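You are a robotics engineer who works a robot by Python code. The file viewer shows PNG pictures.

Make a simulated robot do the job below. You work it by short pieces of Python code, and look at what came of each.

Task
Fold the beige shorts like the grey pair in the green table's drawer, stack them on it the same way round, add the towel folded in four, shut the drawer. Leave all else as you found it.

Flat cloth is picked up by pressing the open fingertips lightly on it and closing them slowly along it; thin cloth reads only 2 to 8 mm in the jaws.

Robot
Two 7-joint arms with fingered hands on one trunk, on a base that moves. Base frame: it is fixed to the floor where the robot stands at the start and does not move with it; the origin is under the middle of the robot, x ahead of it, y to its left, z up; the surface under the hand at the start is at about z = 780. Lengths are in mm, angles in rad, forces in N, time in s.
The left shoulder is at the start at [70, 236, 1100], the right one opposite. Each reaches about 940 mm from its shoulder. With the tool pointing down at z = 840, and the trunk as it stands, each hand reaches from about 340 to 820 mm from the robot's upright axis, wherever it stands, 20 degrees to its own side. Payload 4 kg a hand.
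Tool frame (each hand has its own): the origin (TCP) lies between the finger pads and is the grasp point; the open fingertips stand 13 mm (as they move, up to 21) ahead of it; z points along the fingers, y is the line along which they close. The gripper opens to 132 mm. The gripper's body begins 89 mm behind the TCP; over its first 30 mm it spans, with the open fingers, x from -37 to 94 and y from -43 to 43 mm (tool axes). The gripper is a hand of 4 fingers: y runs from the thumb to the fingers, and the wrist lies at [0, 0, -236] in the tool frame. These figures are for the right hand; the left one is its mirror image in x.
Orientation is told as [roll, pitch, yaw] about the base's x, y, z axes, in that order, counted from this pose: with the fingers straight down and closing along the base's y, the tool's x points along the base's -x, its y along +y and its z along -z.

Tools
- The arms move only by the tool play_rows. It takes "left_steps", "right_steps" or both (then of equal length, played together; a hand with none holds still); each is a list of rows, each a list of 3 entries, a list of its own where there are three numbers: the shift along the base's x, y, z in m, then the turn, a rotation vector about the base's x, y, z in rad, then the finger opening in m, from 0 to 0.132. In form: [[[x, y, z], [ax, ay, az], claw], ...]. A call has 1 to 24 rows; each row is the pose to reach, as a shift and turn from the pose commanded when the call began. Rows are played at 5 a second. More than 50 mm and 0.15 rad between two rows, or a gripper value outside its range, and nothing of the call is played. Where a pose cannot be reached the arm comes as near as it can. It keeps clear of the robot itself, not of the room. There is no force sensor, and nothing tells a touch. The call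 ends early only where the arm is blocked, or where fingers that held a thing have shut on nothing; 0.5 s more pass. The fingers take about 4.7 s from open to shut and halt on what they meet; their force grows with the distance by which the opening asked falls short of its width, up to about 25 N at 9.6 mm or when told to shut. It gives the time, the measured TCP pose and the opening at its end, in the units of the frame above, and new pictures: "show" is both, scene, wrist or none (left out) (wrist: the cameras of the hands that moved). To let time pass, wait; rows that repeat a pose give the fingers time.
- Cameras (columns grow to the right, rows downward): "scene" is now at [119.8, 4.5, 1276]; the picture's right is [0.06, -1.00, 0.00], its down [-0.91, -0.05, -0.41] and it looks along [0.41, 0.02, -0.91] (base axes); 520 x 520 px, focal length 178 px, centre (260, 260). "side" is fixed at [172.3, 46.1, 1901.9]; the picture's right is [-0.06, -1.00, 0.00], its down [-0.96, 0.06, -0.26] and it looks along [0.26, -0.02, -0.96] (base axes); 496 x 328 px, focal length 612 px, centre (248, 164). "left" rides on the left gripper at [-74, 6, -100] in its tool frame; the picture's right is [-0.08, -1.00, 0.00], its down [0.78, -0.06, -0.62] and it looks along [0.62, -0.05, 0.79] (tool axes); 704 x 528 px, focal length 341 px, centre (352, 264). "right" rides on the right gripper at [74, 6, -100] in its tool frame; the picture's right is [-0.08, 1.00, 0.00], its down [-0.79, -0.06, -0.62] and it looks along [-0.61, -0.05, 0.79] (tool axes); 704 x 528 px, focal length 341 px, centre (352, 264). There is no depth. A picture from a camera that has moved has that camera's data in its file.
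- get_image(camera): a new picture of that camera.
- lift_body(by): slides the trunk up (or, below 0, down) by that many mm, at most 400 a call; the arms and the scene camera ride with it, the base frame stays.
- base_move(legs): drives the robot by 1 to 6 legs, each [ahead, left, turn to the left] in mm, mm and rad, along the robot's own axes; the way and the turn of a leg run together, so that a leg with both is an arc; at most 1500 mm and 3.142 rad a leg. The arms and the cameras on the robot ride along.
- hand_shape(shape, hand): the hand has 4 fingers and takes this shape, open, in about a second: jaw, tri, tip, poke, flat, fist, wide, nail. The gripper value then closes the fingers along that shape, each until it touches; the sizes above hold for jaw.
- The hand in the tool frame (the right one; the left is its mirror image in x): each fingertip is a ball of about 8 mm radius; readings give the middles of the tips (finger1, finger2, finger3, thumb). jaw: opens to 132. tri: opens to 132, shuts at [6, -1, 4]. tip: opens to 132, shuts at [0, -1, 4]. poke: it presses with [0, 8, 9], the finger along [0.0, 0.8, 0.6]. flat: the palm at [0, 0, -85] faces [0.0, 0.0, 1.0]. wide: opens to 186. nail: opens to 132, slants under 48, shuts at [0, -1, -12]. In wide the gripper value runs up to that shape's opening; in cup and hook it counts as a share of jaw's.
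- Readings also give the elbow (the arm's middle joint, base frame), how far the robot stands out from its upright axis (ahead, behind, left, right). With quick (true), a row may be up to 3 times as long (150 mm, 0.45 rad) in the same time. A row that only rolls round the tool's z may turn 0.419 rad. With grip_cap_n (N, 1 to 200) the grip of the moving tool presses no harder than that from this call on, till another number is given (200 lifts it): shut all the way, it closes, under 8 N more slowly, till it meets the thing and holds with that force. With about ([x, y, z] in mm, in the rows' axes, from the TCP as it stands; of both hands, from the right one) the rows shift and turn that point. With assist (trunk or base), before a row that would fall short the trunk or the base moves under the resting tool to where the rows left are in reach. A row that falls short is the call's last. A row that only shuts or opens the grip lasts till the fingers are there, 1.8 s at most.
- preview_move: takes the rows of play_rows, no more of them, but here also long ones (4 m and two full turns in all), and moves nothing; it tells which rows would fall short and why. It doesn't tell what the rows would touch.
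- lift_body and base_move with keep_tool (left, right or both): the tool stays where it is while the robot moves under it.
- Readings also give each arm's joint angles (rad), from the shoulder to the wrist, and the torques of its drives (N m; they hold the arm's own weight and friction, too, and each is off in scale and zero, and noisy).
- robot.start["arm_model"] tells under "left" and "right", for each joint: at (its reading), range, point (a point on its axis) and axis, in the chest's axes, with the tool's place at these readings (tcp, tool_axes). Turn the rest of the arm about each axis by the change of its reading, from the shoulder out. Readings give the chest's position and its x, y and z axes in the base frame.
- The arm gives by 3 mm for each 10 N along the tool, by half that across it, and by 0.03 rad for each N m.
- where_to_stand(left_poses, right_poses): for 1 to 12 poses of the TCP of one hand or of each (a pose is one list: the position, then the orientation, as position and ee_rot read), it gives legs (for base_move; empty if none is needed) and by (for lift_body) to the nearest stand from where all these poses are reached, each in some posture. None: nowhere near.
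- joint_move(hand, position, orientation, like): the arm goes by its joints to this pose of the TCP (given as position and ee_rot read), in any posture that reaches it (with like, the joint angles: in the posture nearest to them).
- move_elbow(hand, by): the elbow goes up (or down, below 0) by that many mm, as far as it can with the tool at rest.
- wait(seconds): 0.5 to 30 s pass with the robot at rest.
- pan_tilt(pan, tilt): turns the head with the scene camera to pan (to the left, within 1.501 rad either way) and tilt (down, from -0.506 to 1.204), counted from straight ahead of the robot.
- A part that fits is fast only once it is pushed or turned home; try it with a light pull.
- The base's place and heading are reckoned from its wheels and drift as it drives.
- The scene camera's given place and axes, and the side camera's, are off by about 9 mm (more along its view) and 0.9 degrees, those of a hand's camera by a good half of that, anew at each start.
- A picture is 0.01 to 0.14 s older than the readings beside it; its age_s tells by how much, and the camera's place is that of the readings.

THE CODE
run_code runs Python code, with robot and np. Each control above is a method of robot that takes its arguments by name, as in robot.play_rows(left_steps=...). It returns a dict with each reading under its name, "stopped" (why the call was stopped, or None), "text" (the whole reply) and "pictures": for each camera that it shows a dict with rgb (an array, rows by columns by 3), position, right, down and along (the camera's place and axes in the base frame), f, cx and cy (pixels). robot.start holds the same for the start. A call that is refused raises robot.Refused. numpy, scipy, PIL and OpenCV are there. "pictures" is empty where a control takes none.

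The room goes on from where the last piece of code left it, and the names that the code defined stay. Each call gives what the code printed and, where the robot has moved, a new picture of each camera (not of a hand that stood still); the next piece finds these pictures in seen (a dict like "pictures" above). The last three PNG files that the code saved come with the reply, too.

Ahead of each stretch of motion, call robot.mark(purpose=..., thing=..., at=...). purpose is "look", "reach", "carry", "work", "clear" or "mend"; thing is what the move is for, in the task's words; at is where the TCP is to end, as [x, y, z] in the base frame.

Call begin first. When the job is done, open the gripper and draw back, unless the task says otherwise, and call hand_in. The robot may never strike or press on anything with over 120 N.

Request:
begin()

```text
The code runs in /workdir/runs/start0.
t: 0.0
left_position: [441.2, 207.7, 939.6]
left_ee_rot: [-0.004, -0.007, 0.002]
left_finger_gap: 132.0
left_shape: jaw
left_fingertips: [[-23.6, 73.8, 5.0], [0.3, 74.4, 5.3], [23.2, 74.2, 5.5], [-0.3, -75.4, 4.1]]
left_joint angles: [2.459, 0.698, -2.176, 2.152, -1.227, 0.543, -1.794]
left_joint torques: [15.23, -4.87, 6.27, -3.57, 0.05, -0.15, -0.16]
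left_elbow: [262.0, 438.9, 1308.0]
right_position: [536.8, -152.5, 982.0]
right_ee_rot: [0.002, 0.008, -0.003]
right_finger_gap: 132.0
right_shape: jaw
right_fingertips: [[23.7, 73.9, 5.2], [0.3, 73.9, 4.7], [-22.6, 73.6, 4.8], [-0.2, -74.6, 3.4]]
right_joint angles: [2.384, 0.4, -2.183, 1.688, -1.25, 0.709, 1.173]
right_joint torques: [19.27, -0.65, 5.54, -3.54, -0.01, -0.06, -0.05]
right_elbow: [310.1, -346.9, 1327.0]
trunk travel left (down, up): [-579.0, 361.0]
robot x, y, heading: [-0.3, -0.6, 0.001]
stands out: [590.0, 290.0, 520.0, 430.0]
chest position: [3.6, 0.3, 1099.6]
chest axes: [[1.0, 0.0, -0.0034], [0.0, 1.0, -0.0004], [0.0034, 0.0004, 1.0]]
head pan, tilt: [0.059, 1.141]
at 0 s; pictures: scene, right, left, side
```

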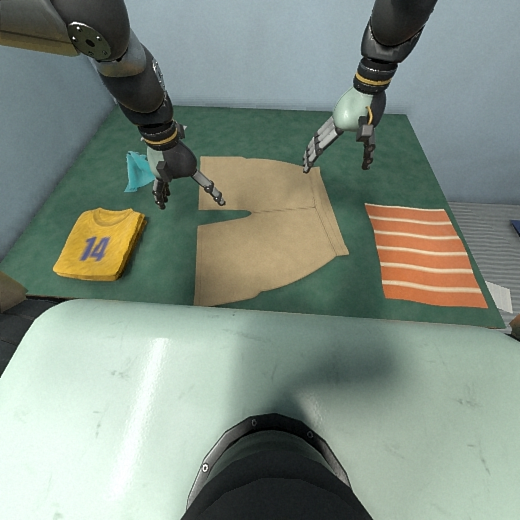

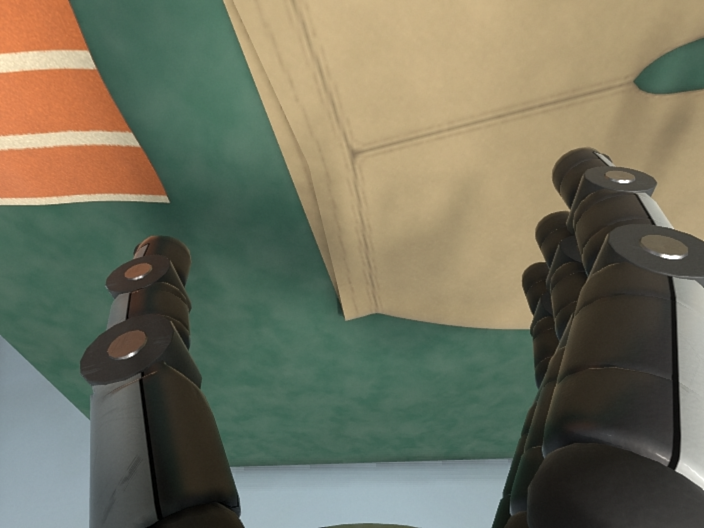

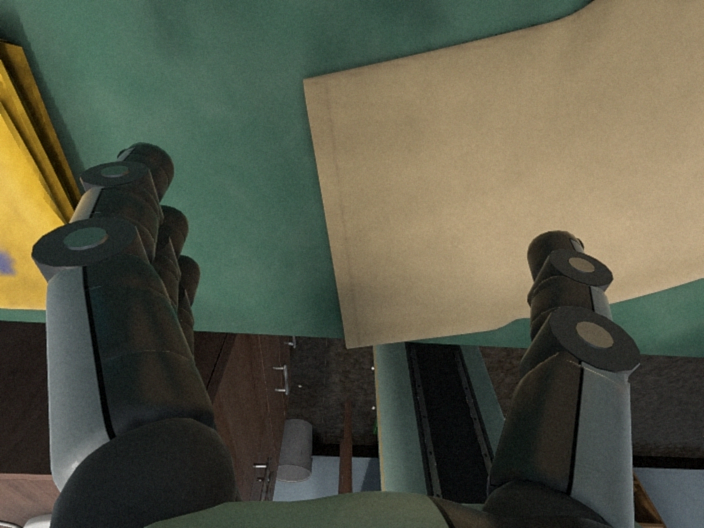

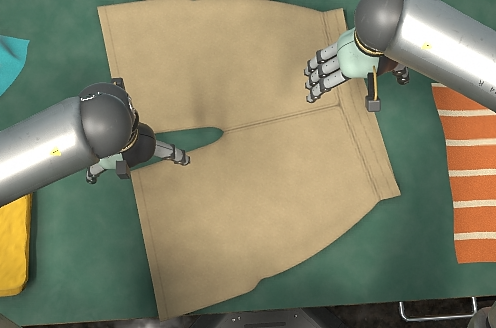

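```python
from PIL import Image
import cv2, json
S=robot.start
print(S.keys())
P=S['pictures']
for k,v in P.items():
    print(k,{a:(b if a!='rgb' else b.shape) for a,b in v.items()})
def ray(p,u,v):
    d=np.array(p['along'])+np.array(p['right'])*(u-p['cx'])/p['f']+np.array(p['down'])*(v-p['cy'])/p['f']
    return np.array(p['position'],float),d
def onz(p,u,v,z=780):
    o,d=ray(p,u,v); return o+d*(z-o[2])/d[2]
def proj(p,X):
    d=np.array(X,float)-np.array(p['position']); a=d@np.array(p['along'])
    return np.array([p['cx']+p['f']*(d@np.array(p['right']))/a,p['cy']+p['f']*(d@np.array(p['down']))/a])
def save(p,name,s=2,crop=None):
    im=p['rgb'] if isinstance(p,dict) else p
    if crop: im=im[crop[1]:crop[3],crop[0]:crop[2]]
    im=cv2.resize(np.ascontiguousarray(im),None,fx=s,fy=s,interpolation=cv2.INTER_CUBIC)
    Image.fromarray(im).save(name)
save(P['scene'],'a.png',2.5,(0,60,520,380))
save(P['side'],'b.png',2.5)
print(S['arm_model'])
```

```text
dict_keys(['stopped', 'text', 't', 'left_position', 'left_ee_rot', 'left_finger_gap', 'left_shape', 'left_fingertips', 'left_joint angles', 'left_joint torques', 'left_elbow', 'right_position', 'right_ee_rot', 'right_finger_gap', 'right_shape', 'right_fingertips', 'right_joint angles', 'right_joint torques', 'right_elbow', 'trunk travel left (down, up)', 'robot x, y, heading', 'stands out', 'chest position', 'chest axes', 'head pan, tilt', 'pictures', 'arm_model'])
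scene {'position': array([ 119.8,    4.5, 1276. ]), 'right': array([ 6.000e-02, -9.982e-01,  2.000e-04]), 'down': array([-0.9087, -0.0547, -0.4139]), 'along': array([ 0.4132,  0.0247, -0.9103]), 'f': 178.4, 'cx': 260.0, 'cy': 260.0, 'age_s': 0.053, 'rgb': (520, 520, 3)}
right {'position': array([ 464.7, -146.6, 1083.8]), 'right': array([0.0811, 0.9967, 0.0013]), 'down': array([ 0.7904, -0.0652,  0.6091]), 'along': array([ 0.6071, -0.0484, -0.7931]), 'f': 341.4, 'cx': 352.0, 'cy': 264.0, 'age_s': 0.042, 'rgb': (528, 704, 3)}
left {'position': array([ 513.3,  213.7, 1039.3]), 'right': array([ 0.079 , -0.9968,  0.0038]), 'down': array([-0.7887, -0.0602,  0.6118]), 'along': array([-0.6097, -0.0514, -0.791 ]), 'f': 341.4, 'cx': 352.0, 'cy': 264.0, 'age_s': 0.049, 'rgb': (528, 704, 3)}
side {'position': array([ 172.3,   46.1, 1901.9]), 'right': array([-0.0636, -0.998 ,  0.    ]), 'down': array([-0.963 ,  0.0614, -0.2624]), 'along': array([ 0.2618, -0.0167, -0.965 ]), 'f': 612.1, 'cx': 248.0, 'cy': 164.0, 'age_s': 0.075, 'rgb': (328, 496, 3)}
{'left': {'at': [2.45847, 0.69883, -2.17643, 2.15112, -1.22627, 0.54332, -1.79455], 'range': [[-1.15192, 2.96706], [-0.40143, 2.56563], [-2.56563, 2.56563], [0.03491, 2.51327], [-1.46608, 1.46608], [-2.00713, 2.00713], [-3.00197, 3.00197]], 'point': [[66.3, 161.8, 0.6], [66.3, 235.1, 0.6], [116.5, 302.1, 62.7], [257.8, 438.7, 209.2], [391.5, 198.5, 146.7], [431.9, 207.4, 80.0], [432.6, 207.3, 25.0]], 'axis': [[0.0, -1.0, -0.0004], [-0.7777, -0.0002, 0.6286], [-0.4813, -0.643, -0.5957], [0.4091, 0.4362, -0.8015], [-0.8276, -0.1926, -0.5273], [-0.2236, 0.9747, -0.005], [-0.013, 0.0022, 0.9999]], 'slides': [False, False, False, False, False, False, False], 'tcp': [434.9, 206.9, -156.3], 'tool_axes': [[-0.9999, -0.0018, -0.013], [-0.0018, 1.0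, -0.0022], [0.013, -0.0022, -0.9999]]}, 'right': {'at': [2.38499, 0.39933, -2.18288, 1.68791, -1.25035, 0.7093, 1.17338], 'range': [[-1.15192, 2.96706], [-0.40143, 2.56563], [-2.56563, 2.56563], [0.03491, 2.51327], [-1.46608, 1.46608], [-2.00713, 2.00713], [-3.00197, 3.00197]], 'point': [[66.3, -162.7, 0.4], [66.3, -235.9, 0.4], [132.0, -276.5, 70.4], [305.2, -347.4, 228.8], [483.7, -134.2, 182.4], [530.6, -154.0, 122.7], [530.5, -153.8, 67.7]], 'axis': [[0.0, -1.0, -0.0004], [0.7295, 0.0003, -0.684], [0.6302, -0.389, 0.6719], [-0.4442, 0.5292, 0.723], [0.7003, -0.2983, 0.6485], [0.3904, 0.9206, 0.0018], [-0.0026, 0.0031, -1.0]], 'slides': [False, False, False, False, False, False, False], 'tcp': [530.0, -153.2, -113.7], 'tool_axes': [[-1.0, 0.0036, 0.0026], [0.0036, 1.0, 0.0031], [-0.0026, 0.0031, -1.0]]}}
at 0 s; pictures: a.png, b.png
```

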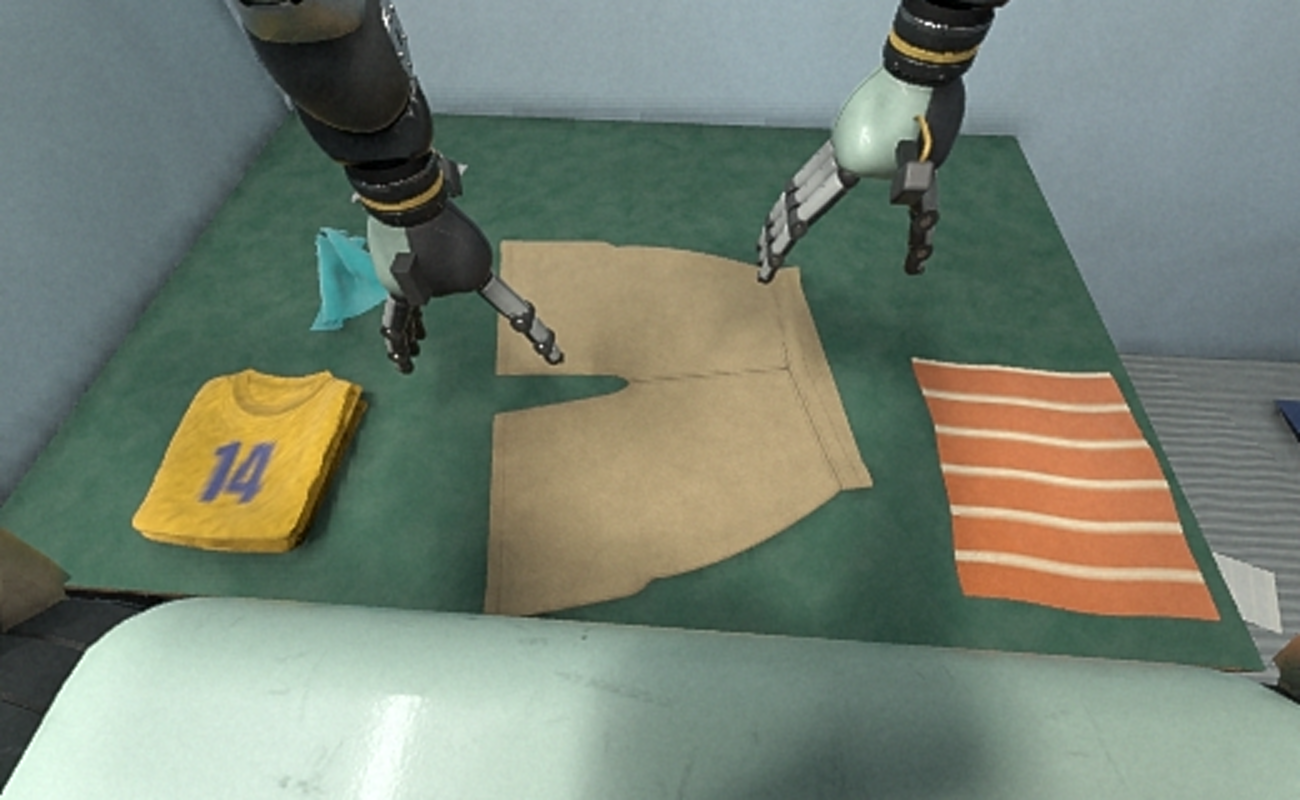

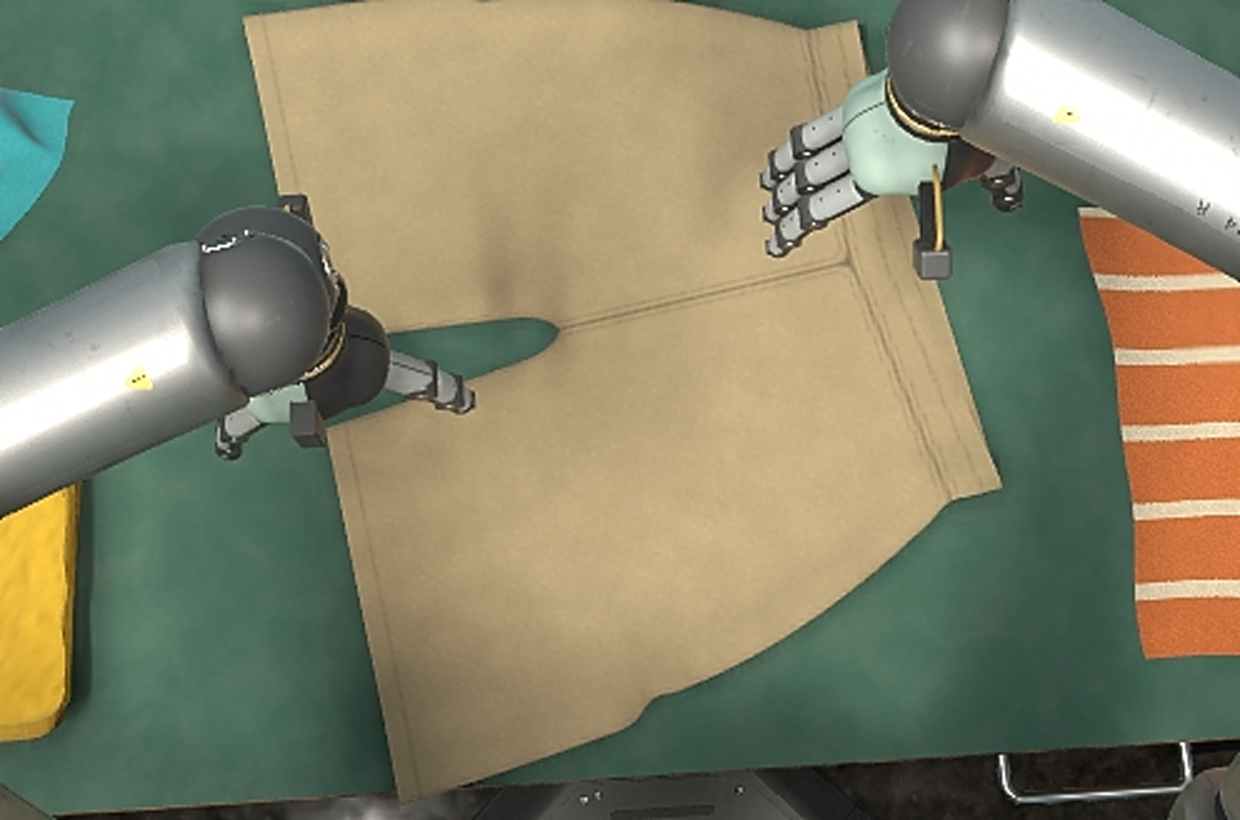

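```python
np.set_printoptions(precision=1,suppress=True)
sc=lambda x,y:(x/2.5-0.3,y/2.5+60-0.3)
sd=lambda x,y:(x/2.5-0.3,y/2.5-0.3)
pts={'hem far out':((502,240),(244,17)),'hem far in':((496,375),None),'hem near in':((494,415),(329,428)),'hem near out':((484,613),(399,802)),
'waist far':((799,268),(858,21)),'waist near':((873,486),(1002,488)),'crotch':((629,382),(558,329)),'waist seam mid':((789,368),(851,262)),
'towel far left':((912,358),(1078,209)),'towel near left':((963,595),(1144,659)),'towel far right':((1110,373),None),'towel near right':((1219,619),None),
'table near right':((1265,671),None),'table far right':((1018,137),None),'table near left':((66,589),(54,815)),'edge':(None,(1200,741))}
for k,(a,b) in pts.items():
    print(k, onz(P['scene'],*sc(*a)) if a else None, onz(P['side'],*sd(*b)) if b else None)
print('right cam: waist far',onz(P['right'],345,320),'crotch',onz(P['right'],634,81),'seam',onz(P['right'],354,153),'towel',onz(P['right'],170,202))
print('left cam: near in',onz(P['left'],304,79),'near out',onz(P['left'],346,348),'edge',onz(P['left'],300,336),onz(P['left'],680,357),onz(P['left'],20,321))
for z in (740,720,700,680,660):
    print(z,[onz(P['side'],*sd(*q),z) for q in [(1004,757),(1012,799),(1190,788),(1186,745)]])
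save(P['side'],'a.png',7,(360,270,496,328))
```

```text
hem far out [805.8 293.6 780. ] [828.9 312.6 780. ]
hem far in [525.1 246.  780. ] None
hem near in [458.2 235.  780. ] [477.2 248.1 780. ]
hem near out [199.  192.3 780. ] [199.3 202.2 780. ]
waist far [ 768.1 -194.5  780. ] [ 793.4 -187.6  780. ]
waist near [ 381.6 -256.   780. ] [ 398.6 -254.7  780. ]
crotch [524.1  59.  780. ] [544.9  70.8 780. ]
waist seam mid [ 562.4 -164.7  780. ] [ 585.3 -160.3  780. ]
towel far left [ 591.2 -341.5  780. ] [ 618.2 -343.4  780. ]
towel near left [ 250.6 -336.4  780. ] [ 265.6 -341.4  780. ]
towel far right [ 580.5 -614.3  780. ] None
towel near right [ 240.8 -609.1  780. ] None
table near right [ 189.  -632.2  780. ] None
table far right [1162.6 -647.5  780. ] None
table near left [197.1 665.5 780. ] [205.9 446.5 780. ]
edge None [ 205.1 -372.5  780. ]
right cam: waist far [ 786.8 -181.5  780. ] crotch [532.7  73.4 780. ] seam [ 572.2 -153.1  780. ] towel [ 605.9 -337.4  780. ]
left cam: near in [468.6 241.7 780. ] near out [187.4 194.  780. ] edge [204.9 248.  780. ] [ 200.5 -214.7  780. ] [207.  553.6 780. ]
740 [array([ 204. , -240.6,  740. ]), array([ 173.7, -242.6,  740. ]), array([ 173.1, -374.6,  740. ]), array([ 204.1, -376.6,  740. ])]
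720 [array([ 204.6, -245.5,  720. ]), array([ 173.7, -247.5,  720. ]), array([ 173.1, -381.8,  720. ]), array([ 204.6, -383.9,  720. ])]
700 [array([ 205.1, -250.5,  700. ]), array([ 173.7, -252.5,  700. ]), array([ 173.2, -389.1,  700. ]), array([ 205.2, -391.2,  700. ])]
680 [array([ 205.7, -255.4,  680. ]), array([ 173.7, -257.5,  680. ]), array([ 173.2, -396.3,  680. ]), array([ 205.7, -398.4,  680. ])]
660 [array([ 206.2, -260.3,  660. ]), array([ 173.8, -262.4,  660. ]), array([ 173.2, -403.6,  660. ]), array([ 206.3, -405.7,  660. ])]
at 0 s; pictures: a.png
```

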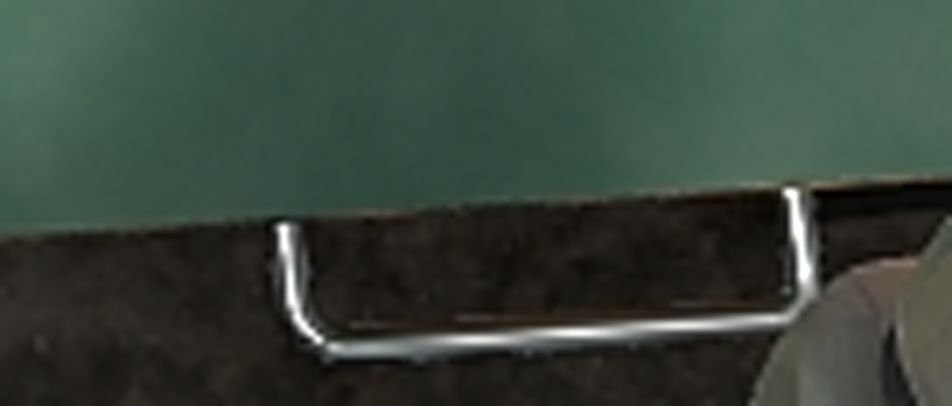

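```python
im=P['left']['rgb'].astype(float)
g=(255*(im/255)**0.55).astype(np.uint8)
save(g,'a.png',2.4,(0,300,704,528))
for q in [(285,420),(275,500),(290,340),(300,480),(378,480),(345,486),(640,468),(700,470)]:
    print(q,onz(P['left'],*q,0))
for z in (700,780,850,900):
    print(z,onz(P['left'],237,335,z),onz(P['left'],210,385,z),onz(P['left'],50,475,z),onz(P['left'],0,473,z))
g=(255*(P['side']['rgb']/255)**0.55).astype(np.uint8)
save(g,'b.png',3.4,(0,270,496,328))
```

```text
(285, 420) [-1486.6   450.5     0. ]
(275, 500) [-2790.3   585.      0. ]
(290, 340) [-754.5  398.     0. ]
(300, 480) [-2366.3   373.9     0. ]
(378, 480) [-2326.   -212.2     0. ]
(345, 486) [-2457.8    28.4     0. ]
(640, 468) [-1983.5 -2071.2     0. ]
(700, 470) [-1985.9 -2530.9     0. ]
700 [105.  352.4 700. ] [-30.1 415.2 700. ] [-438.   860.2  700. ] [-434.2  972.   700. ]
780 [201.3 319.7 780. ] [ 98.  367.7 780. ] [-213.7  707.8  780. ] [-210.8  793.2  780. ]
850 [285.5 291.1 850. ] [210.1 326.1 850. ] [-17.4 574.4 850. ] [-15.3 636.8 850. ]
900 [345.7 270.6 900. ] [290.2 296.4 900. ] [122.7 479.1 900. ] [124.3 525.  900. ]
at 0 s; pictures: a.png, b.png
```

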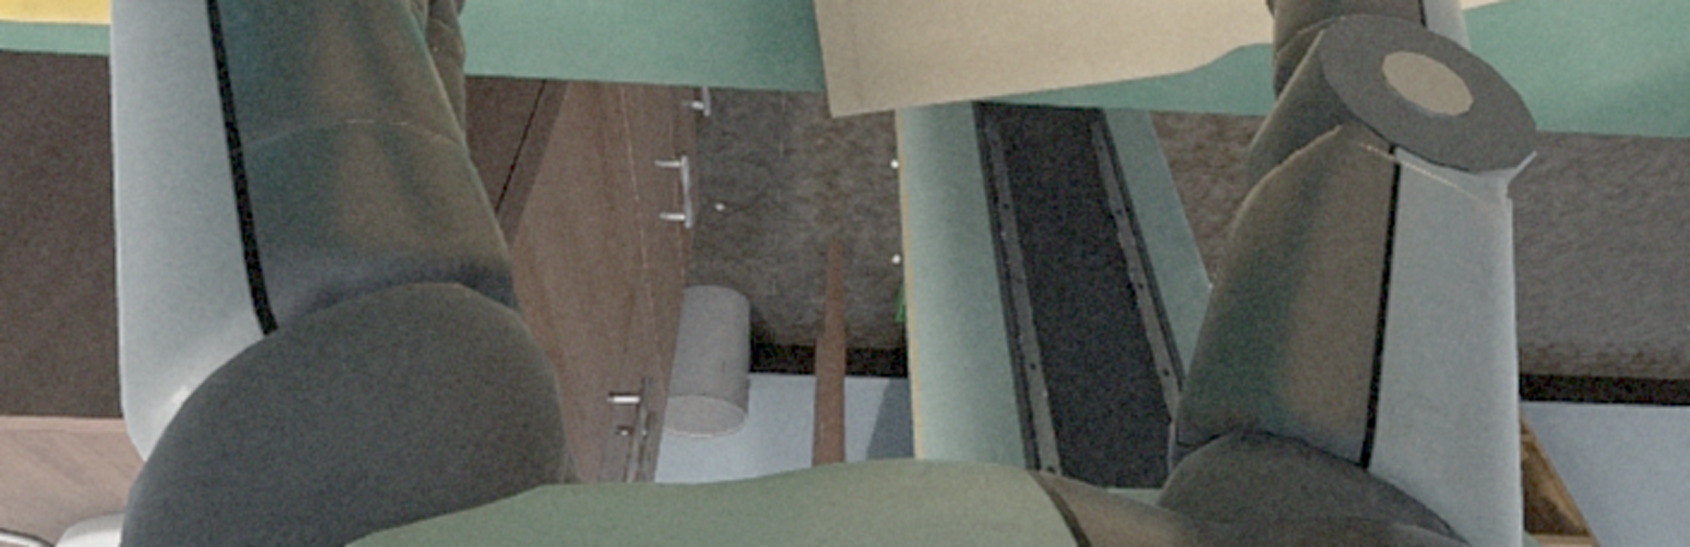

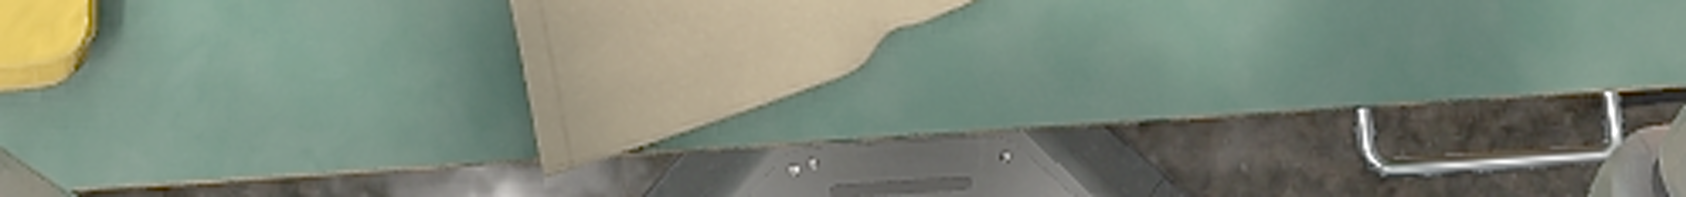

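```python
robot.mark(purpose="reach",thing="drawer handle",at=[172,-320,700])
r=robot.base_move(legs=[[-450,-80,0]])
print(r['text'])
```

```text
t: 3.1
left_position: [-3.9, 130.5, 940.7]
left_ee_rot: [-0.004, -0.006, 0.008]
left_finger_gap: 132.0
left_shape: jaw
left_fingertips: [[-23.6, 73.8, 5.0], [0.3, 74.4, 5.3], [23.2, 74.2, 5.5], [-0.3, -75.4, 4.1]]
left_joint angles: [2.459, 0.7, -2.176, 2.152, -1.227, 0.545, -1.796]
left_joint torques: [14.69, -5.36, 5.92, -4.1, 0.1, -0.21, -0.2]
left_elbow: [-184.0, 361.0, 1307.9]
right_position: [94.3, -229.0, 982.7]
right_ee_rot: [0.001, 0.009, 0.003]
right_finger_gap: 132.0
right_shape: jaw
right_fingertips: [[23.7, 73.9, 5.2], [0.3, 73.9, 4.7], [-22.6, 73.6, 4.8], [-0.2, -74.6, 3.4]]
right_joint angles: [2.386, 0.4, -2.183, 1.688, -1.251, 0.71, 1.173]
right_joint torques: [18.48, -1.13, 5.3, -3.85, 0.06, -0.04, -0.1]
right_elbow: [-131.1, -425.1, 1327.9]
trunk travel left (down, up): [-579.0, 361.0]
robot x, y, heading: [-443.7, -82.0, 0.006]
stands out: [590.0, 290.0, 520.0, 430.0]
chest position: [-440.0, -80.4, 1099.5]
chest axes: [[1.0, 0.0076, -0.0027], [-0.0076, 1.0, -0.0002], [0.0027, 0.0003, 1.0]]
head pan, tilt: [0.059, 1.141]
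at 3 s; pictures: scene, right, left, side
```

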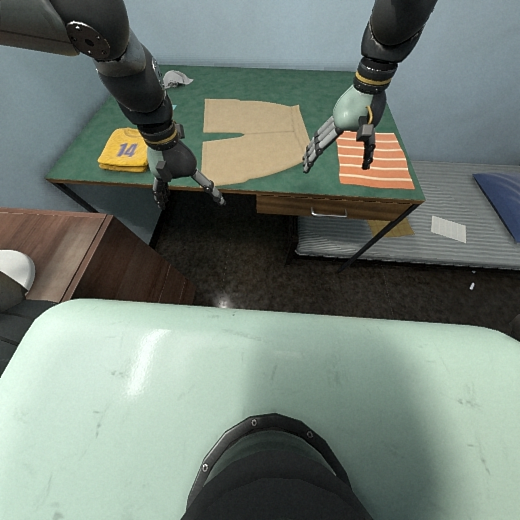

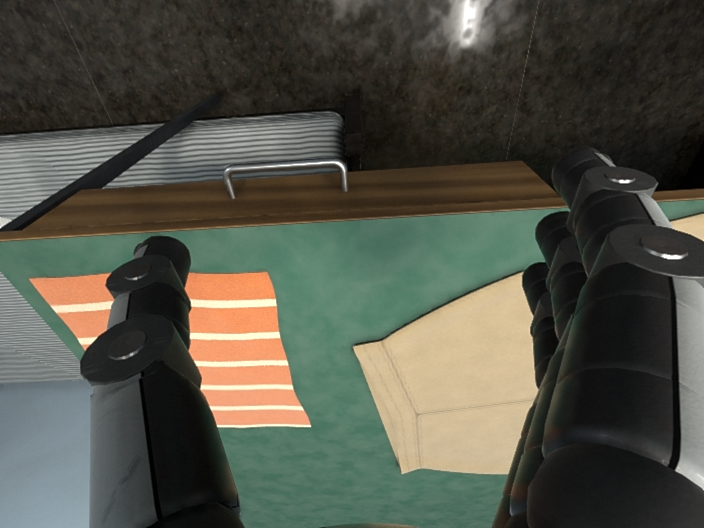

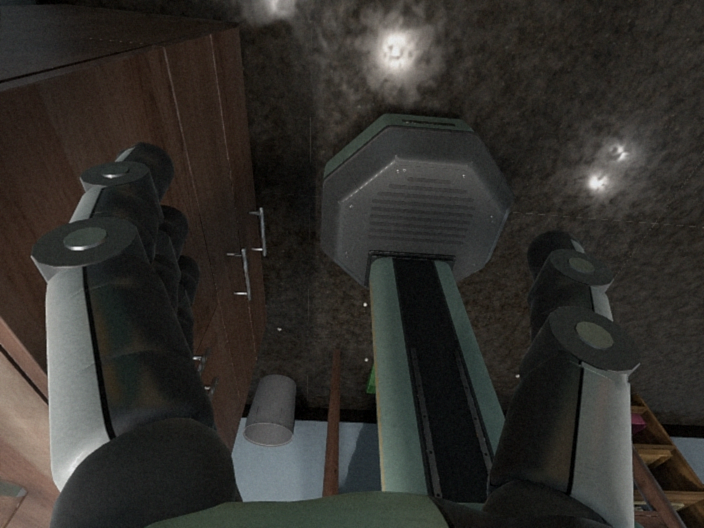

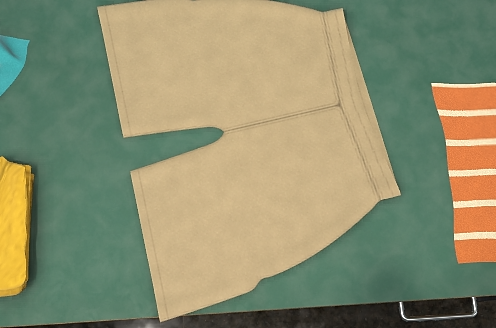

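```python
P1=seen
save(P1['right'],'a.png',5,(190,130,390,240))
save(P1['scene'],'b.png',6,(240,170,440,250))
for z in (200,250,300): print(z,onz(P1['left'],370,257,z),onz(P1['left'],453,258,z),onz(P1['left'],420,116,z-100),onz(P1['left'],320,200,z-100),onz(P1['left'],513,200,z-100))
print(onz(P1['left'],240,27,0),onz(P1['left'],262,340,0))
def tri(obs):
    A=np.zeros((3,3));b=np.zeros(3)
    for p,u,v in obs:
        o,d=ray(p,u,v);d=d/np.linalg.norm(d);M=np.eye(3)-np.outer(d,d);A+=M;b+=M@o
    X=np.linalg.solve(A,b)
    return X,[np.round(proj(p,X)-[u,v],1) for p,u,v in obs]
def onx(p,u,v,x):
    o,d=ray(p,u,v); return o+d*(x-o[0])/d[0]
print('edge',[onz(P1['right'],*q) for q in [(0,240),(300,221),(540,208)]])
print('waist near',onz(P1['right'],353,346),'waist far',onz(P1['right'],402,473),'towel',[onz(P1['right'],*q) for q in [(268,272),(29,278),(311,427)]])
```

```text
200 [-547.3   25.1  200. ] [-529.7 -229.7  200. ] [-154.7  -64.   100. ] [-419.   188.8  100. ] [-369.4 -396.9  100. ]
250 [-510.7   31.8  250. ] [-494.2 -207.8  250. ] [-142.9  -53.3  150. ] [-393.1  186.1  150. ] [-346.1 -368.5  150. ]
300 [-474.1   38.5  300. ] [-458.6 -186.   300. ] [-131.   -42.6  200. ] [-367.2  183.3  200. ] [-322.8 -340.1  200. ]
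[ -9.  407.9   0. ] [-1212.2   441.6     0. ]
edge [array([ 195.6, -612.6,  780. ]), array([ 196.3, -289.8,  780. ]), array([199.4, -48. , 780. ])]
waist near [ 398.3 -249.8  780. ] waist far [ 823.1 -175.9  780. ] towel [array([ 260.1, -337.5,  780. ]), array([ 248.3, -616. ,  780. ]), array([ 614.9, -340.3,  780. ])]
at 3 s; pictures: a.png, b.png
```

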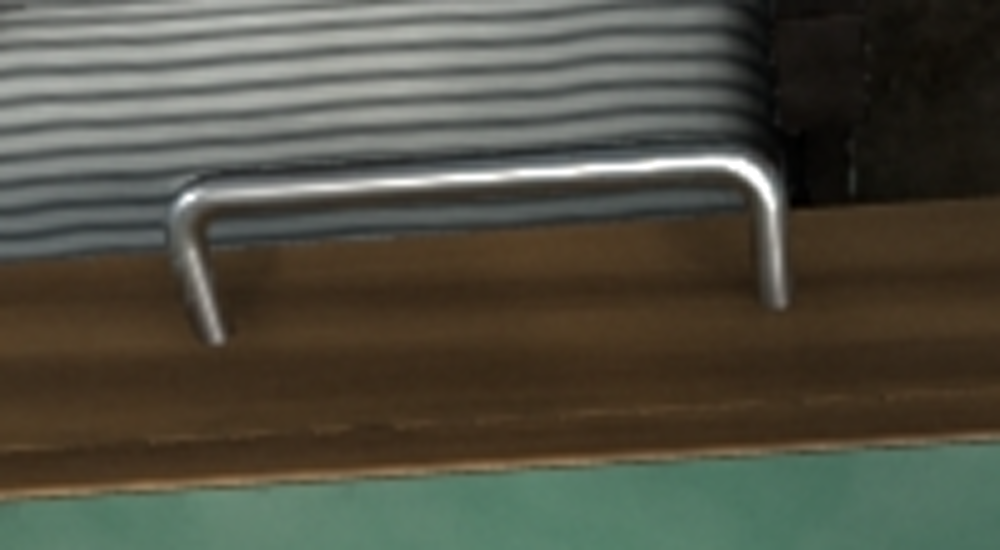

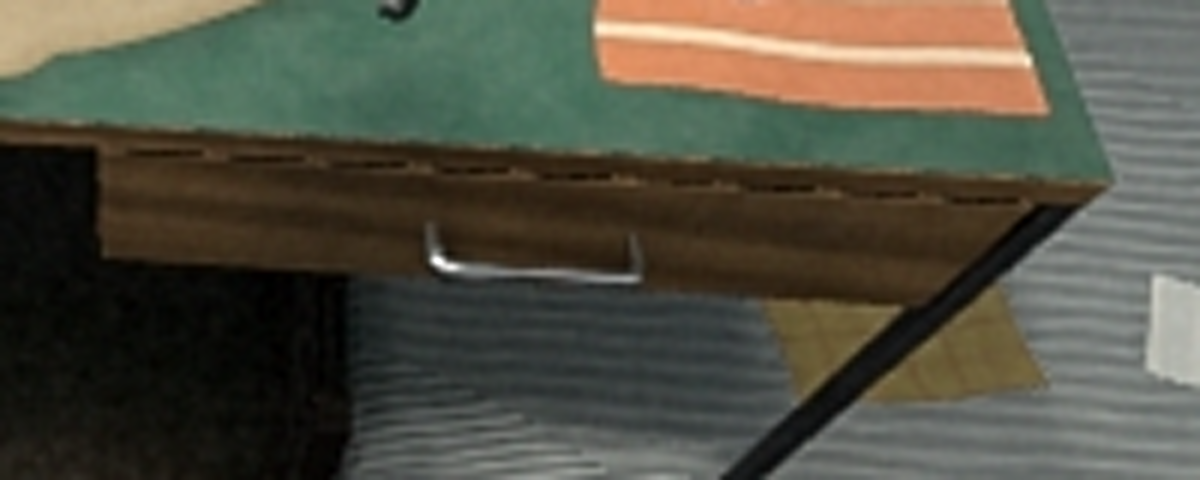

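```python
ra=lambda x,y:(190+x/5-0.4,130+y/5-0.4)
sb=lambda x,y:(240+x/6-0.4,170+y/6-0.4)
s7=lambda x,y:(360+x/7-0.43,270+y/7-0.43)
# handle corners (virtual) and roots
print('L corner',tri([(P1['right'],*ra(768,160)),(P1['scene'],*sb(438,268)),(P['side'],*s7(297,353))]))
print('R corner',tri([(P1['right'],*ra(180,195)),(P1['scene'],*sb(640,278)),(P['side'],*s7(808,318))]))
print('L corner',tri([(P1['right'],*ra(768,160)),(P['side'],*s7(297,353))]))
print('R corner',tri([(P1['right'],*ra(180,195)),(P['side'],*s7(808,318))]))
print('L root',tri([(P1['right'],*ra(777,305)),(P1['scene'],*sb(431,224))]))
print('R root',tri([(P1['right'],*ra(218,342)),(P1['scene'],*sb(634,236))]))
for x in (197,200,203):
    print(x,'roots',onx(P1['right'],*ra(777,305),x),onx(P1['right'],*ra(218,342),x),'scene',onx(P1['scene'],*sb(431,224),x),onx(P1['scene'],*sb(634,236),x))
    print('  front',onx(P1['right'],521,161,x),onx(P1['right'],82,190,x),onx(P1['right'],*ra(500,425),x),onx(P1['right'],*ra(500,472),x))
    print('  scene',[onx(P1['scene'],*sb(*q),x) for q in [(103,256),(97,150),(915,305),(1040,205),(600,158)]])
print(onz(P1['scene'],*sb(600,158)),onz(P1['scene'],*sb(1113,183)))
```

```text
L corner (array([ 171.7, -252.5,  682.7]), [array([-6.2, -1.6]), array([-2. , -0.8]), array([0.4, 0.6])])
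R corner (array([ 173.1, -395.9,  677.7]), [array([-3.9, -0.5]), array([-1.2, -0.1]), array([ 0.1, -0. ])])
L corner (array([ 171.6, -246.9,  693.1]), [array([-1.8,  1.2]), array([-1.2,  0.7])])
R corner (array([ 173.3, -392.8,  679.8]), [array([-1.8,  0.1]), array([-1.2, -0. ])])
L root (array([ 206. , -251.1,  687.8]), [array([-4.3, -2.4]), array([-1.2, -0.8])])
R root (array([ 217. , -401.1,  669.9]), [array([-3.5, -0.3]), array([-1.1, -0.1])])
197 roots [ 197.  -244.5  714.6] [ 197.  -378.3  713.8] scene [ 197.  -254.3  693.2] [ 197.  -393.8  692. ]
  front [197.  -22.4 664.3] [ 197.  -602.6  656.8] [ 197.  -303.   763.8] [ 197.  -300.2  783.5]
  scene [array([197. , -25.8, 640.8]), array([197. , -23.6, 745.9]), array([ 197. , -621.6,  635.3]), array([ 197. , -631. ,  740.3]), array([ 197. , -342.9,  761. ])]
200 roots [ 200.  -244.8  708.3] [ 200.  -380.9  707.4] scene [ 200.  -255.3  689.9] [ 200.  -395.6  688.6]
  front [200.  -19.  657.1] [ 200.  -609.1  649.4] [ 200.  -304.4  758.2] [ 200.  -301.5  778.3]
  scene [array([200. , -25.5, 637.1]), array([200. , -23.3, 742.8]), array([ 200. , -624.8,  631.6]), array([ 200. , -634.2,  737.2]), array([ 200. , -344.4,  758. ])]
203 roots [ 203.  -245.2  701.9] [ 203.  -383.6  701.1] scene [ 203.  -256.4  686.5] [ 203.  -397.5  685.3]
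  front [203.  -15.5 649.8] [ 203.  -615.6  642.1] [ 203.  -305.8  752.7] [ 203.  -302.8  773.2]
  scene [array([203. , -25.2, 633.5]), array([203. , -23. , 739.8]), array([ 203. , -627.9,  627.9]), array([ 203. , -637.4,  734.1]), array([ 203. , -345.9,  755.1])]
[ 177.8 -333.   780. ] [ 178.7 -638.5  780. ]
at 3 s; pictures: none, as the robot has not moved
```

```python
from scipy.spatial.transform import Rotation as Rot, Slerp
from scipy.interpolate import PchipInterpolator
R0=np.diag([-1.,1.,-1.])
def rpy2R(e): return Rot.from_euler('xyz',e).as_matrix()@R0
def R2rpy(R): return Rot.from_matrix(R@R0.T).as_euler('xyz')
def Rv(v): return Rot.from_rotvec(v).as_matrix()
def Rx(a): return Rv([np.radians(a),0,0])
def Ry(a): return Rv([0,np.radians(a),0])
def Rz(a): return Rv([0,0,np.radians(a)])
cmd={}
last={}
def sync(r,hands=('left','right')):
    last.update(r)
    for h in hands:
        g=cmd[h][2] if h in cmd else r[h+'_finger_gap']
        cmd[h]=[np.array(r[h+'_position'],float),rpy2R(r[h+'_ee_rot']),g]
sync(r)
def path(h,wps,step=45,astep=0.135,start=None):
    """wps: list of (pos,R,gap[,n]); straight pieces"""
    p,R,g=start if start is not None else cmd[h]; out=[]
    for w in wps:
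        p2=p if w[0] is None else np.array(w[0],float); R2=R if w[1] is None else w[1]; g2=g if w[2] is None else w[2]
        rv=Rot.from_matrix(R2@R.T).as_rotvec()
        n=max(1,int(np.ceil(np.linalg.norm(p2-p)/step)),int(np.ceil(np.linalg.norm(rv)/astep)))
        if len(w)>3: n=max(n,w[3])
        for i in range(1,n+1):
            s=i/n; out.append((p+(p2-p)*s,Rv(rv*s)@R,g+(g2-g)*s))
        p,R,g=p2,R2,g2
    return out
def rows(h,ps):
    p,R,g=cmd[h]
    return [[((q-p)/1000).tolist(),Rot.from_matrix(Q@R.T).as_rotvec().tolist(),float(np.clip(gg,0,132))/1000] for q,Q,gg in ps]
def brief(r,hands=('left','right')):
    print('t',r['t'],'stopped',r['stopped'],'base',r['robot x, y, heading'],'chest z',r['chest position'][2])
    for h in hands:
        print(' ',h,r[h+'_position'],r[h+'_ee_rot'],'gap',r[h+'_finger_gap'],'q',r[h+'_joint angles'],'elbow',r[h+'_elbow'],'tq',r[h+'_joint torques'])
def play(L=None,Rr=None,**kw):
    n=max(len(L or []),len(Rr or []))
    if L: L=list(L)+[L[-1]]*(n-len(L))
    if Rr: Rr=list(Rr)+[Rr[-1]]*(n-len(Rr))
    hs=[h for h,x in (('left',L),('right',Rr)) if x]
    nc=int(np.ceil(n/24)); cuts=[round(i*n/nc) for i in range(nc+1)]
    for a,b in zip(cuts[:-1],cuts[1:]):
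        k=dict(kw)
        if L: k['left_steps']=rows('left',L[a:b])
        if Rr: k['right_steps']=rows('right',Rr[a:b])
        r=robot.play_rows(**k); last.update(r)
        if r['stopped'] or 'short' in r['text']:
            print(r['text']); sync(r,hs); return r
        if L: cmd['left']=list(L[b-1])
        if Rr: cmd['right']=list(Rr[b-1])
    brief(r,hs); return r
def prev(L=None,Rr=None):
    k={}
    n=max(len(L or []),len(Rr or []))
    if L: k['left_steps']=rows('left',list(L)+[L[-1]]*(n-len(L)))
    if Rr: k['right_steps']=rows('right',list(Rr)+[Rr[-1]]*(n-len(Rr)))
    r=robot.preview_move(**k); print(r['text']); return r
print('bar',[onz(P1['right'],*ra(475,175),z) for z in (714,700)])
for tilt in (25,35):
  for yaw in (-90,90):
    Rh=Ry(-(90-tilt))@Rz(yaw)@R0
    print(tilt,yaw,Rh.round(2).tolist())
    prev(Rr=[(np.array([70,-312,750.]),Rh,50),(np.array([168,-312,705.]),Rh,50),(np.array([0,-312,705.]),Rh,50),(np.array([-100,-312,705.]),Rh,50),(np.array([-180,-312,705.]),Rh,50)])
# column front
for u,v in [(392,260),(433,260),(427,490),(488,488),(370,262),(381,488),(453,260),(503,415)]:
    o,d=ray(P1['left'],u,v); print(u,v,o,np.degrees(np.arctan2(d[1],-d[0])))
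```

```text
bar [array([ 160.9, -309.2,  714. ]), array([ 166.1, -312.4,  700. ])]
25 -90 [[-0.0, 0.42, 0.91], [1.0, 0.0, 0.0], [-0.0, 0.91, -0.42]]
every row is in reach
right fingertips at the last pose, as now bent (base frame): [[-145.0, -289.0, 770.0], [-145.0, -312.0, 770.0], [-145.0, -335.0, 770.0], [-209.0, -313.0, 636.0]]
25 90 [[-0.0, -0.42, 0.91], [-1.0, 0.0, 0.0], [-0.0, -0.91, -0.42]]
right hand would fall short: row 1, 2, 3, 4, 5 (row 1: joint 3, 5 at its end (1 is at the shoulder); short by 39.0 mm and 0.279 rad; another posture of the arm reaches the last pose; with assist the robot looks for a place from which the rows are in reach)
right fingertips at the last pose, as now bent (base frame): [[-207.0, -336.0, 636.0], [-207.0, -313.0, 636.0], [-207.0, -290.0, 636.0], [-145.0, -312.0, 772.0]]
35 -90 [[-0.0, 0.57, 0.82], [1.0, 0.0, 0.0], [-0.0, 0.82, -0.57]]
right hand would fall short: row 4, 5 (row 4: joint 4, 5 at its end (1 is at the shoulder); short by 10.0 mm and 0.0 rad; the last pose is in reach with the trunk moved by 50.0 mm; with assist the robot looks for a place from which the rows are in reach)
right fingertips at the last pose, as now bent (base frame): [[-134.0, -289.0, 763.0], [-134.0, -312.0, 763.0], [-134.0, -335.0, 763.0], [-220.0, -313.0, 642.0]]
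35 90 [[-0.0, -0.57, 0.82], [-1.0, 0.0, 0.0], [-0.0, -0.82, -0.57]]
right hand would fall short: row 1, 4, 5 (row 1: joint 3 at its end (1 is at the shoulder); short by 12.0 mm and 0.087 rad; the last pose is in reach with the trunk moved by 50.0 mm; with assist the robot looks for a place from which the rows are in reach)
right fingertips at the last pose, as now bent (base frame): [[-219.0, -336.0, 642.0], [-219.0, -313.0, 642.0], [-219.0, -290.0, 642.0], [-134.0, -312.0, 765.0]]
392 260 [  68.   137.2 1040.3] -16.25763179955149
433 260 [  68.   137.2 1040.3] -26.72021937327038
427 490 [  68.   137.2 1040.3] -15.986030982457779
488 488 [  68.   137.2 1040.3] -24.43805516309902
370 262 [  68.   137.2 1040.3] -10.219641820334642
381 488 [  68.   137.2 1040.3] -9.334522730832472
453 260 [  68.   137.2 1040.3] -31.36121769634026
503 415 [  68.   137.2 1040.3] -29.7640667638086
at 3 s; pictures: scene, side
```

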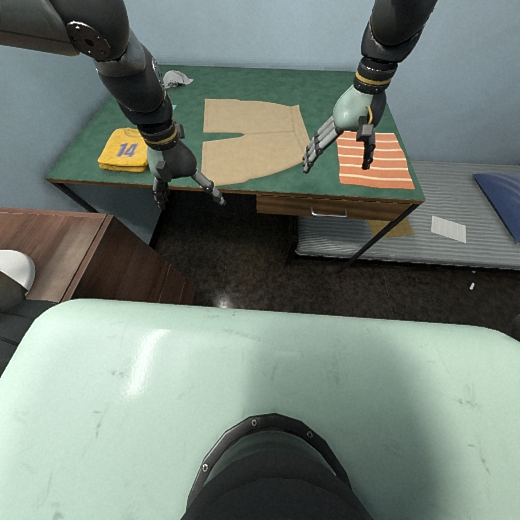

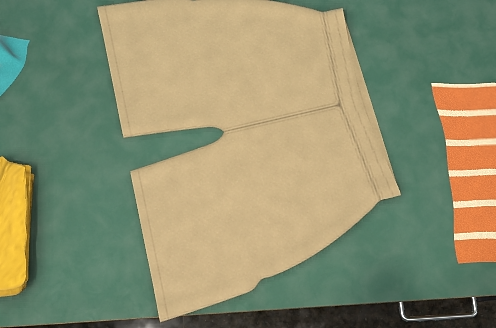

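```python
def curve(h,wps,n,start=None,ease=False):
    """smooth path through wps=(pos,R,gap) in n rows"""
    p,R,g=start if start is not None else cmd[h]
    ps=[p];Rs=[R];gs=[g]
    for w in wps:
        ps.append(ps[-1] if w[0] is None else np.array(w[0],float));Rs.append(Rs[-1] if w[1] is None else w[1]);gs.append(gs[-1] if w[2] is None else w[2])
    d=[max(np.linalg.norm(b-a)/45,Rot.from_matrix(B@A.T).magnitude()/0.135,1e-3) for a,b,A,B in zip(ps[:-1],ps[1:],Rs[:-1],Rs[1:])]
    t=np.r_[0,np.cumsum(d)]
    fp=PchipInterpolator(t,np.array(ps)); sl=Slerp(t,Rot.from_matrix(np.array(Rs)))
    n=max(n,int(np.ceil(t[-1])))
    while True:
        s=np.linspace(0,1,n+1)
        if ease: s=0.5*s+0.5*(1-np.cos(np.pi*s))/2
        ts=np.clip(s*t[-1],0,t[-1]); pp=fp(ts); rr=sl(ts)
        if np.linalg.norm(np.diff(pp,axis=0),axis=1).max()<48.5 and (rr[1:]*rr[:-1].inv()).magnitude().max()<0.146: break
        n+=1
    return [(pp[i],rr[i].as_matrix(),float(np.interp(ts[i],t,gs))) for i in range(1,n+1)]
Rh=Ry(-65)@Rz(-90)@R0
p0,Rc,_=cmd['right']
Rm=Rv(Rot.from_matrix(Rh@Rc.T).as_rotvec()*0.55)@Rc
pr=curve('right',[((60,-285,850),Rm,85),((95,-312,738),Rh,46)],16)
prev(Rr=pr)
robot.mark(purpose="reach",thing="drawer handle",at=[165,-312,706])
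r=play(Rr=pr)
```

```text
every row is in reach
right fingertips at the last pose, as now bent (base frame): [[130.0, -289.0, 803.0], [130.0, -312.0, 803.0], [130.0, -335.0, 803.0], [66.0, -313.0, 669.0]]
t 7.4 stopped None base [-443.7, -81.9, 0.006] chest z 1100.1
  right [95.0, -312.1, 738.5] [1.132, 0.0, -1.568] gap 46.8 q [1.002, 0.997, -2.091, 2.206, 1.204, -0.969, 0.764] elbow [-199.1, -591.0, 972.9] tq [12.89, 3.87, 5.22, 5.65, 0.93, 0.48, -0.05]
at 7 s; pictures: scene, right, side
```

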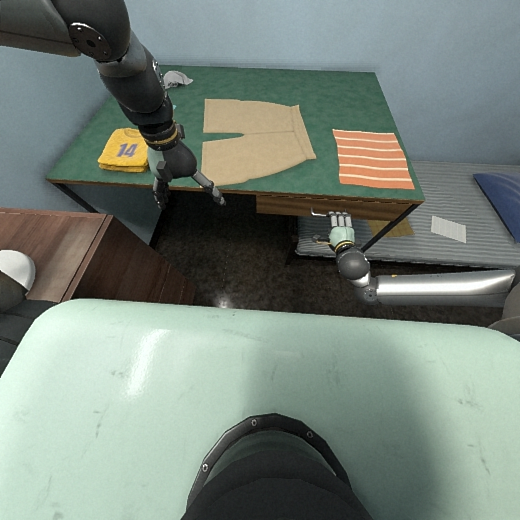

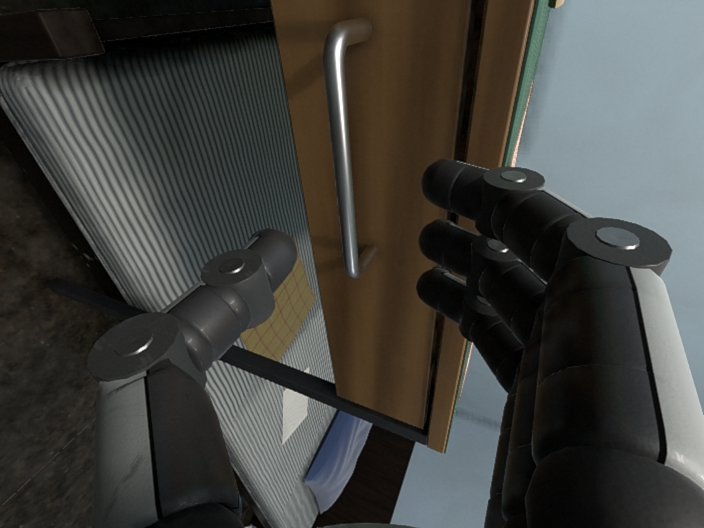

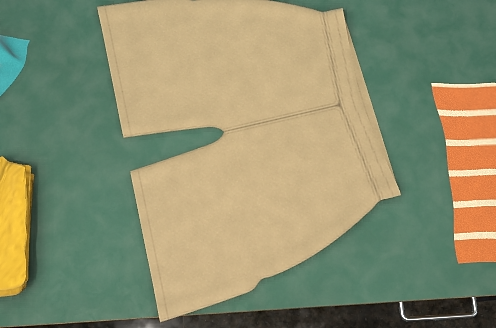

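```python
P2=seen
print('L corner',tri([(P1['right'],*ra(768,160)),(P2['right'],333,39)]))
print('R corner',tri([(P1['right'],*ra(180,195)),(P2['right'],353,273)]))
print('L root',tri([(P1['right'],*ra(777,303)),(P2['right'],363,29)]))
print('R root',tri([(P1['right'],*ra(218,340)),(P2['right'],370,255)]))
print('front bottom right',tri([(P1['right'],82,190),(P2['right'],336,396)]))
print('table corner/top edge',[onx(P2['right'],*q,198) for q in [(446,452),(538,10),(511,150)]])
```

```text
L corner (array([ 166.6, -248.2,  702.1]), [array([-3.5, -0. ]), array([ -0.9, -11.2])])
R corner (array([ 163.6, -382.2,  702.9]), [array([-1.4, -0.9]), array([ 0.4, -2.4])])
L root (array([ 202.9, -248.5,  700.6]), [array([-2.6,  0. ]), array([-0.4, -7.7])])
R root (array([ 199.2, -387.9,  700.9]), [array([-4.3, -2.3]), array([ 1.3, -7.2])])
front bottom right (array([ 196.8, -613.3,  647.3]), [array([-3.3, -2.7]), array([ 1.3, -3.9])])
table corner/top edge [array([ 198. , -653.8,  781.8]), array([ 198. , -248.3,  781.8]), array([ 198. , -306.4,  782.8])]
at 7 s; pictures: none, as the robot has not moved
```

```python
print(last['right_fingertips'])
pr=path('right',[((140,-313,714),Rh,36,2),((166,-313,702),Rh,28,2),(None,None,0)])
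r=play(Rr=pr,show='both')
print(r['right_fingertips'])
```

```text
[[23.6, 30.3, 4.7], [0.1, 30.0, 4.7], [-22.5, 30.3, 4.5], [0.3, -33.0, 2.9]]
t 10.8 stopped None base [-443.7, -81.9, 0.006] chest z 1099.1
  right [166.6, -313.2, 701.6] [1.135, -0.002, -1.569] gap 9.3 q [1.061, 0.944, -2.014, 1.96, 0.78, -0.942, 1.178] elbow [-177.8, -579.0, 976.9] tq [15.4, 3.63, 6.78, 4.63, 1.72, 0.36, -0.04]
[[23.6, 4.9, 4.0], [0.5, 4.8, 3.7], [-23.6, 5.3, 3.9], [0.0, -16.1, 2.4]]
at 11 s; pictures: scene, right, side
```

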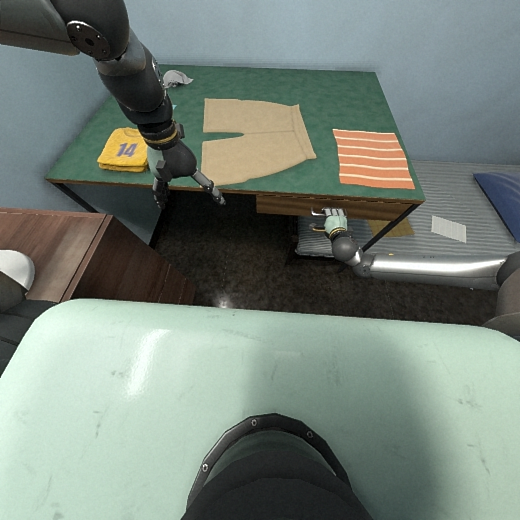

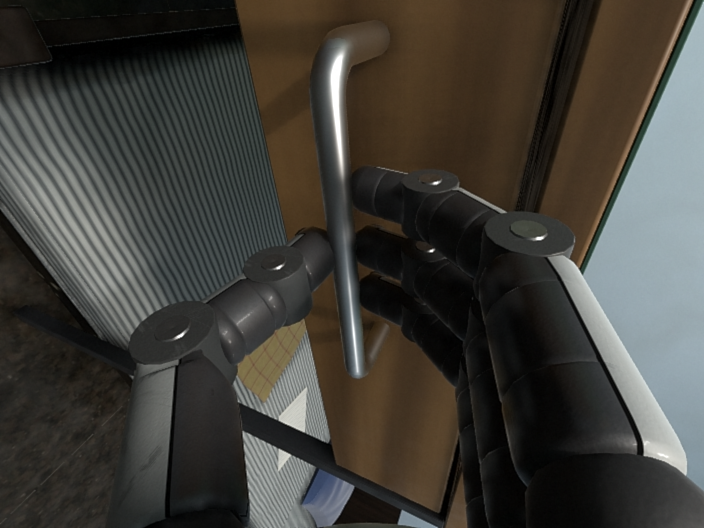

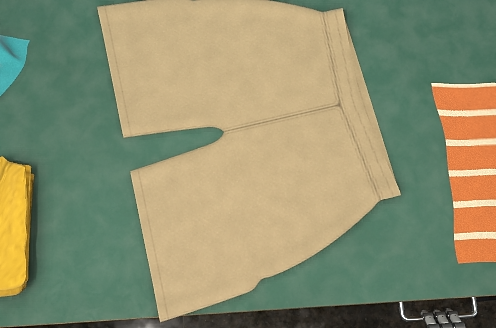

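```python
robot.mark(purpose="work",thing="drawer",at=[-104,-313,702])
xs=[161,148,128,103,75,45,15,-15,-42,-66,-86,-98,-104]
pr=[(np.array([x,-313,701.]),Rh,0) for x in xs]
r=play(Rr=pr)
print(r['right_fingertips'])
```

```text
t 13.8 stopped None base [-443.7, -82.0, 0.006] chest z 1098.8
  right [-103.0, -313.8, 703.1] [1.138, -0.002, -1.573] gap 9.0 q [-0.206, 0.986, -1.431, 2.414, 1.452, -0.328, 0.154] elbow [-408.9, -589.2, 885.1] tq [-0.95, 6.7, -0.7, 7.86, -0.55, 0.36, -0.06]
[[23.6, 4.9, 4.0], [0.5, 4.8, 3.7], [-23.6, 5.3, 3.9], [0.0, -16.1, 2.4]]
at 14 s; pictures: scene, right, side
```

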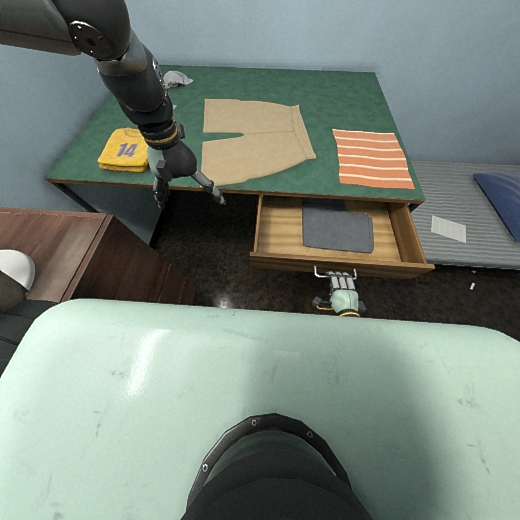

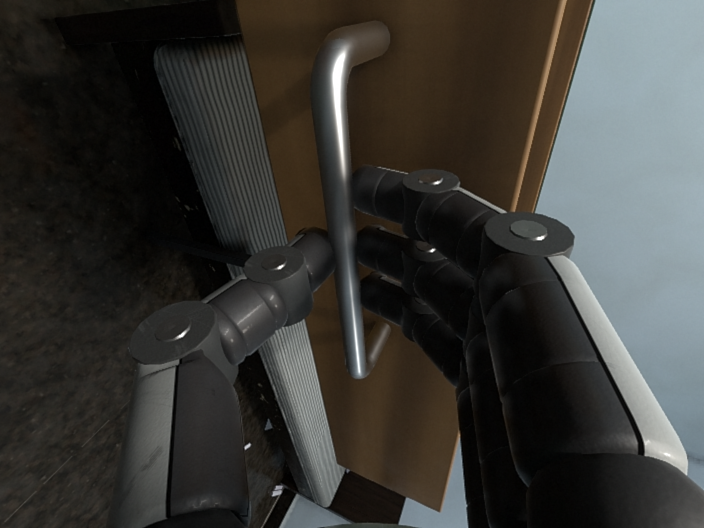

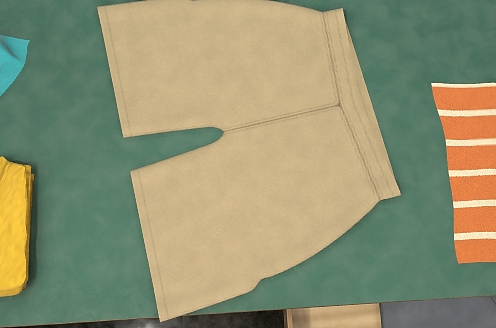

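```python
P3=seen
ims=[robot.get_image(camera='scene')['pictures']['scene']['rgb'].astype(float) for _ in range(3)]
m=np.mean(ims,0)
save((255*(m/255)**0.75).astype(np.uint8),'a.png',9,(280,185,400,275))
for q in [(303,205),(303,245),(371,252),(372,215),(348,211),(345,201)]: print(q,onz(P3['scene'],*q,675))
```

```text
(303, 205) [ 220.7 -224.6  675. ]
(303, 245) [  22.9 -218.3  675. ]
(371, 252) [   9.8 -473.4  675. ]
(372, 215) [ 186.3 -510.6  675. ]
(348, 211) [ 200.8 -413.4  675. ]
(345, 201) [ 255.3 -407.9  675. ]
at 14 s; pictures: a.png
```

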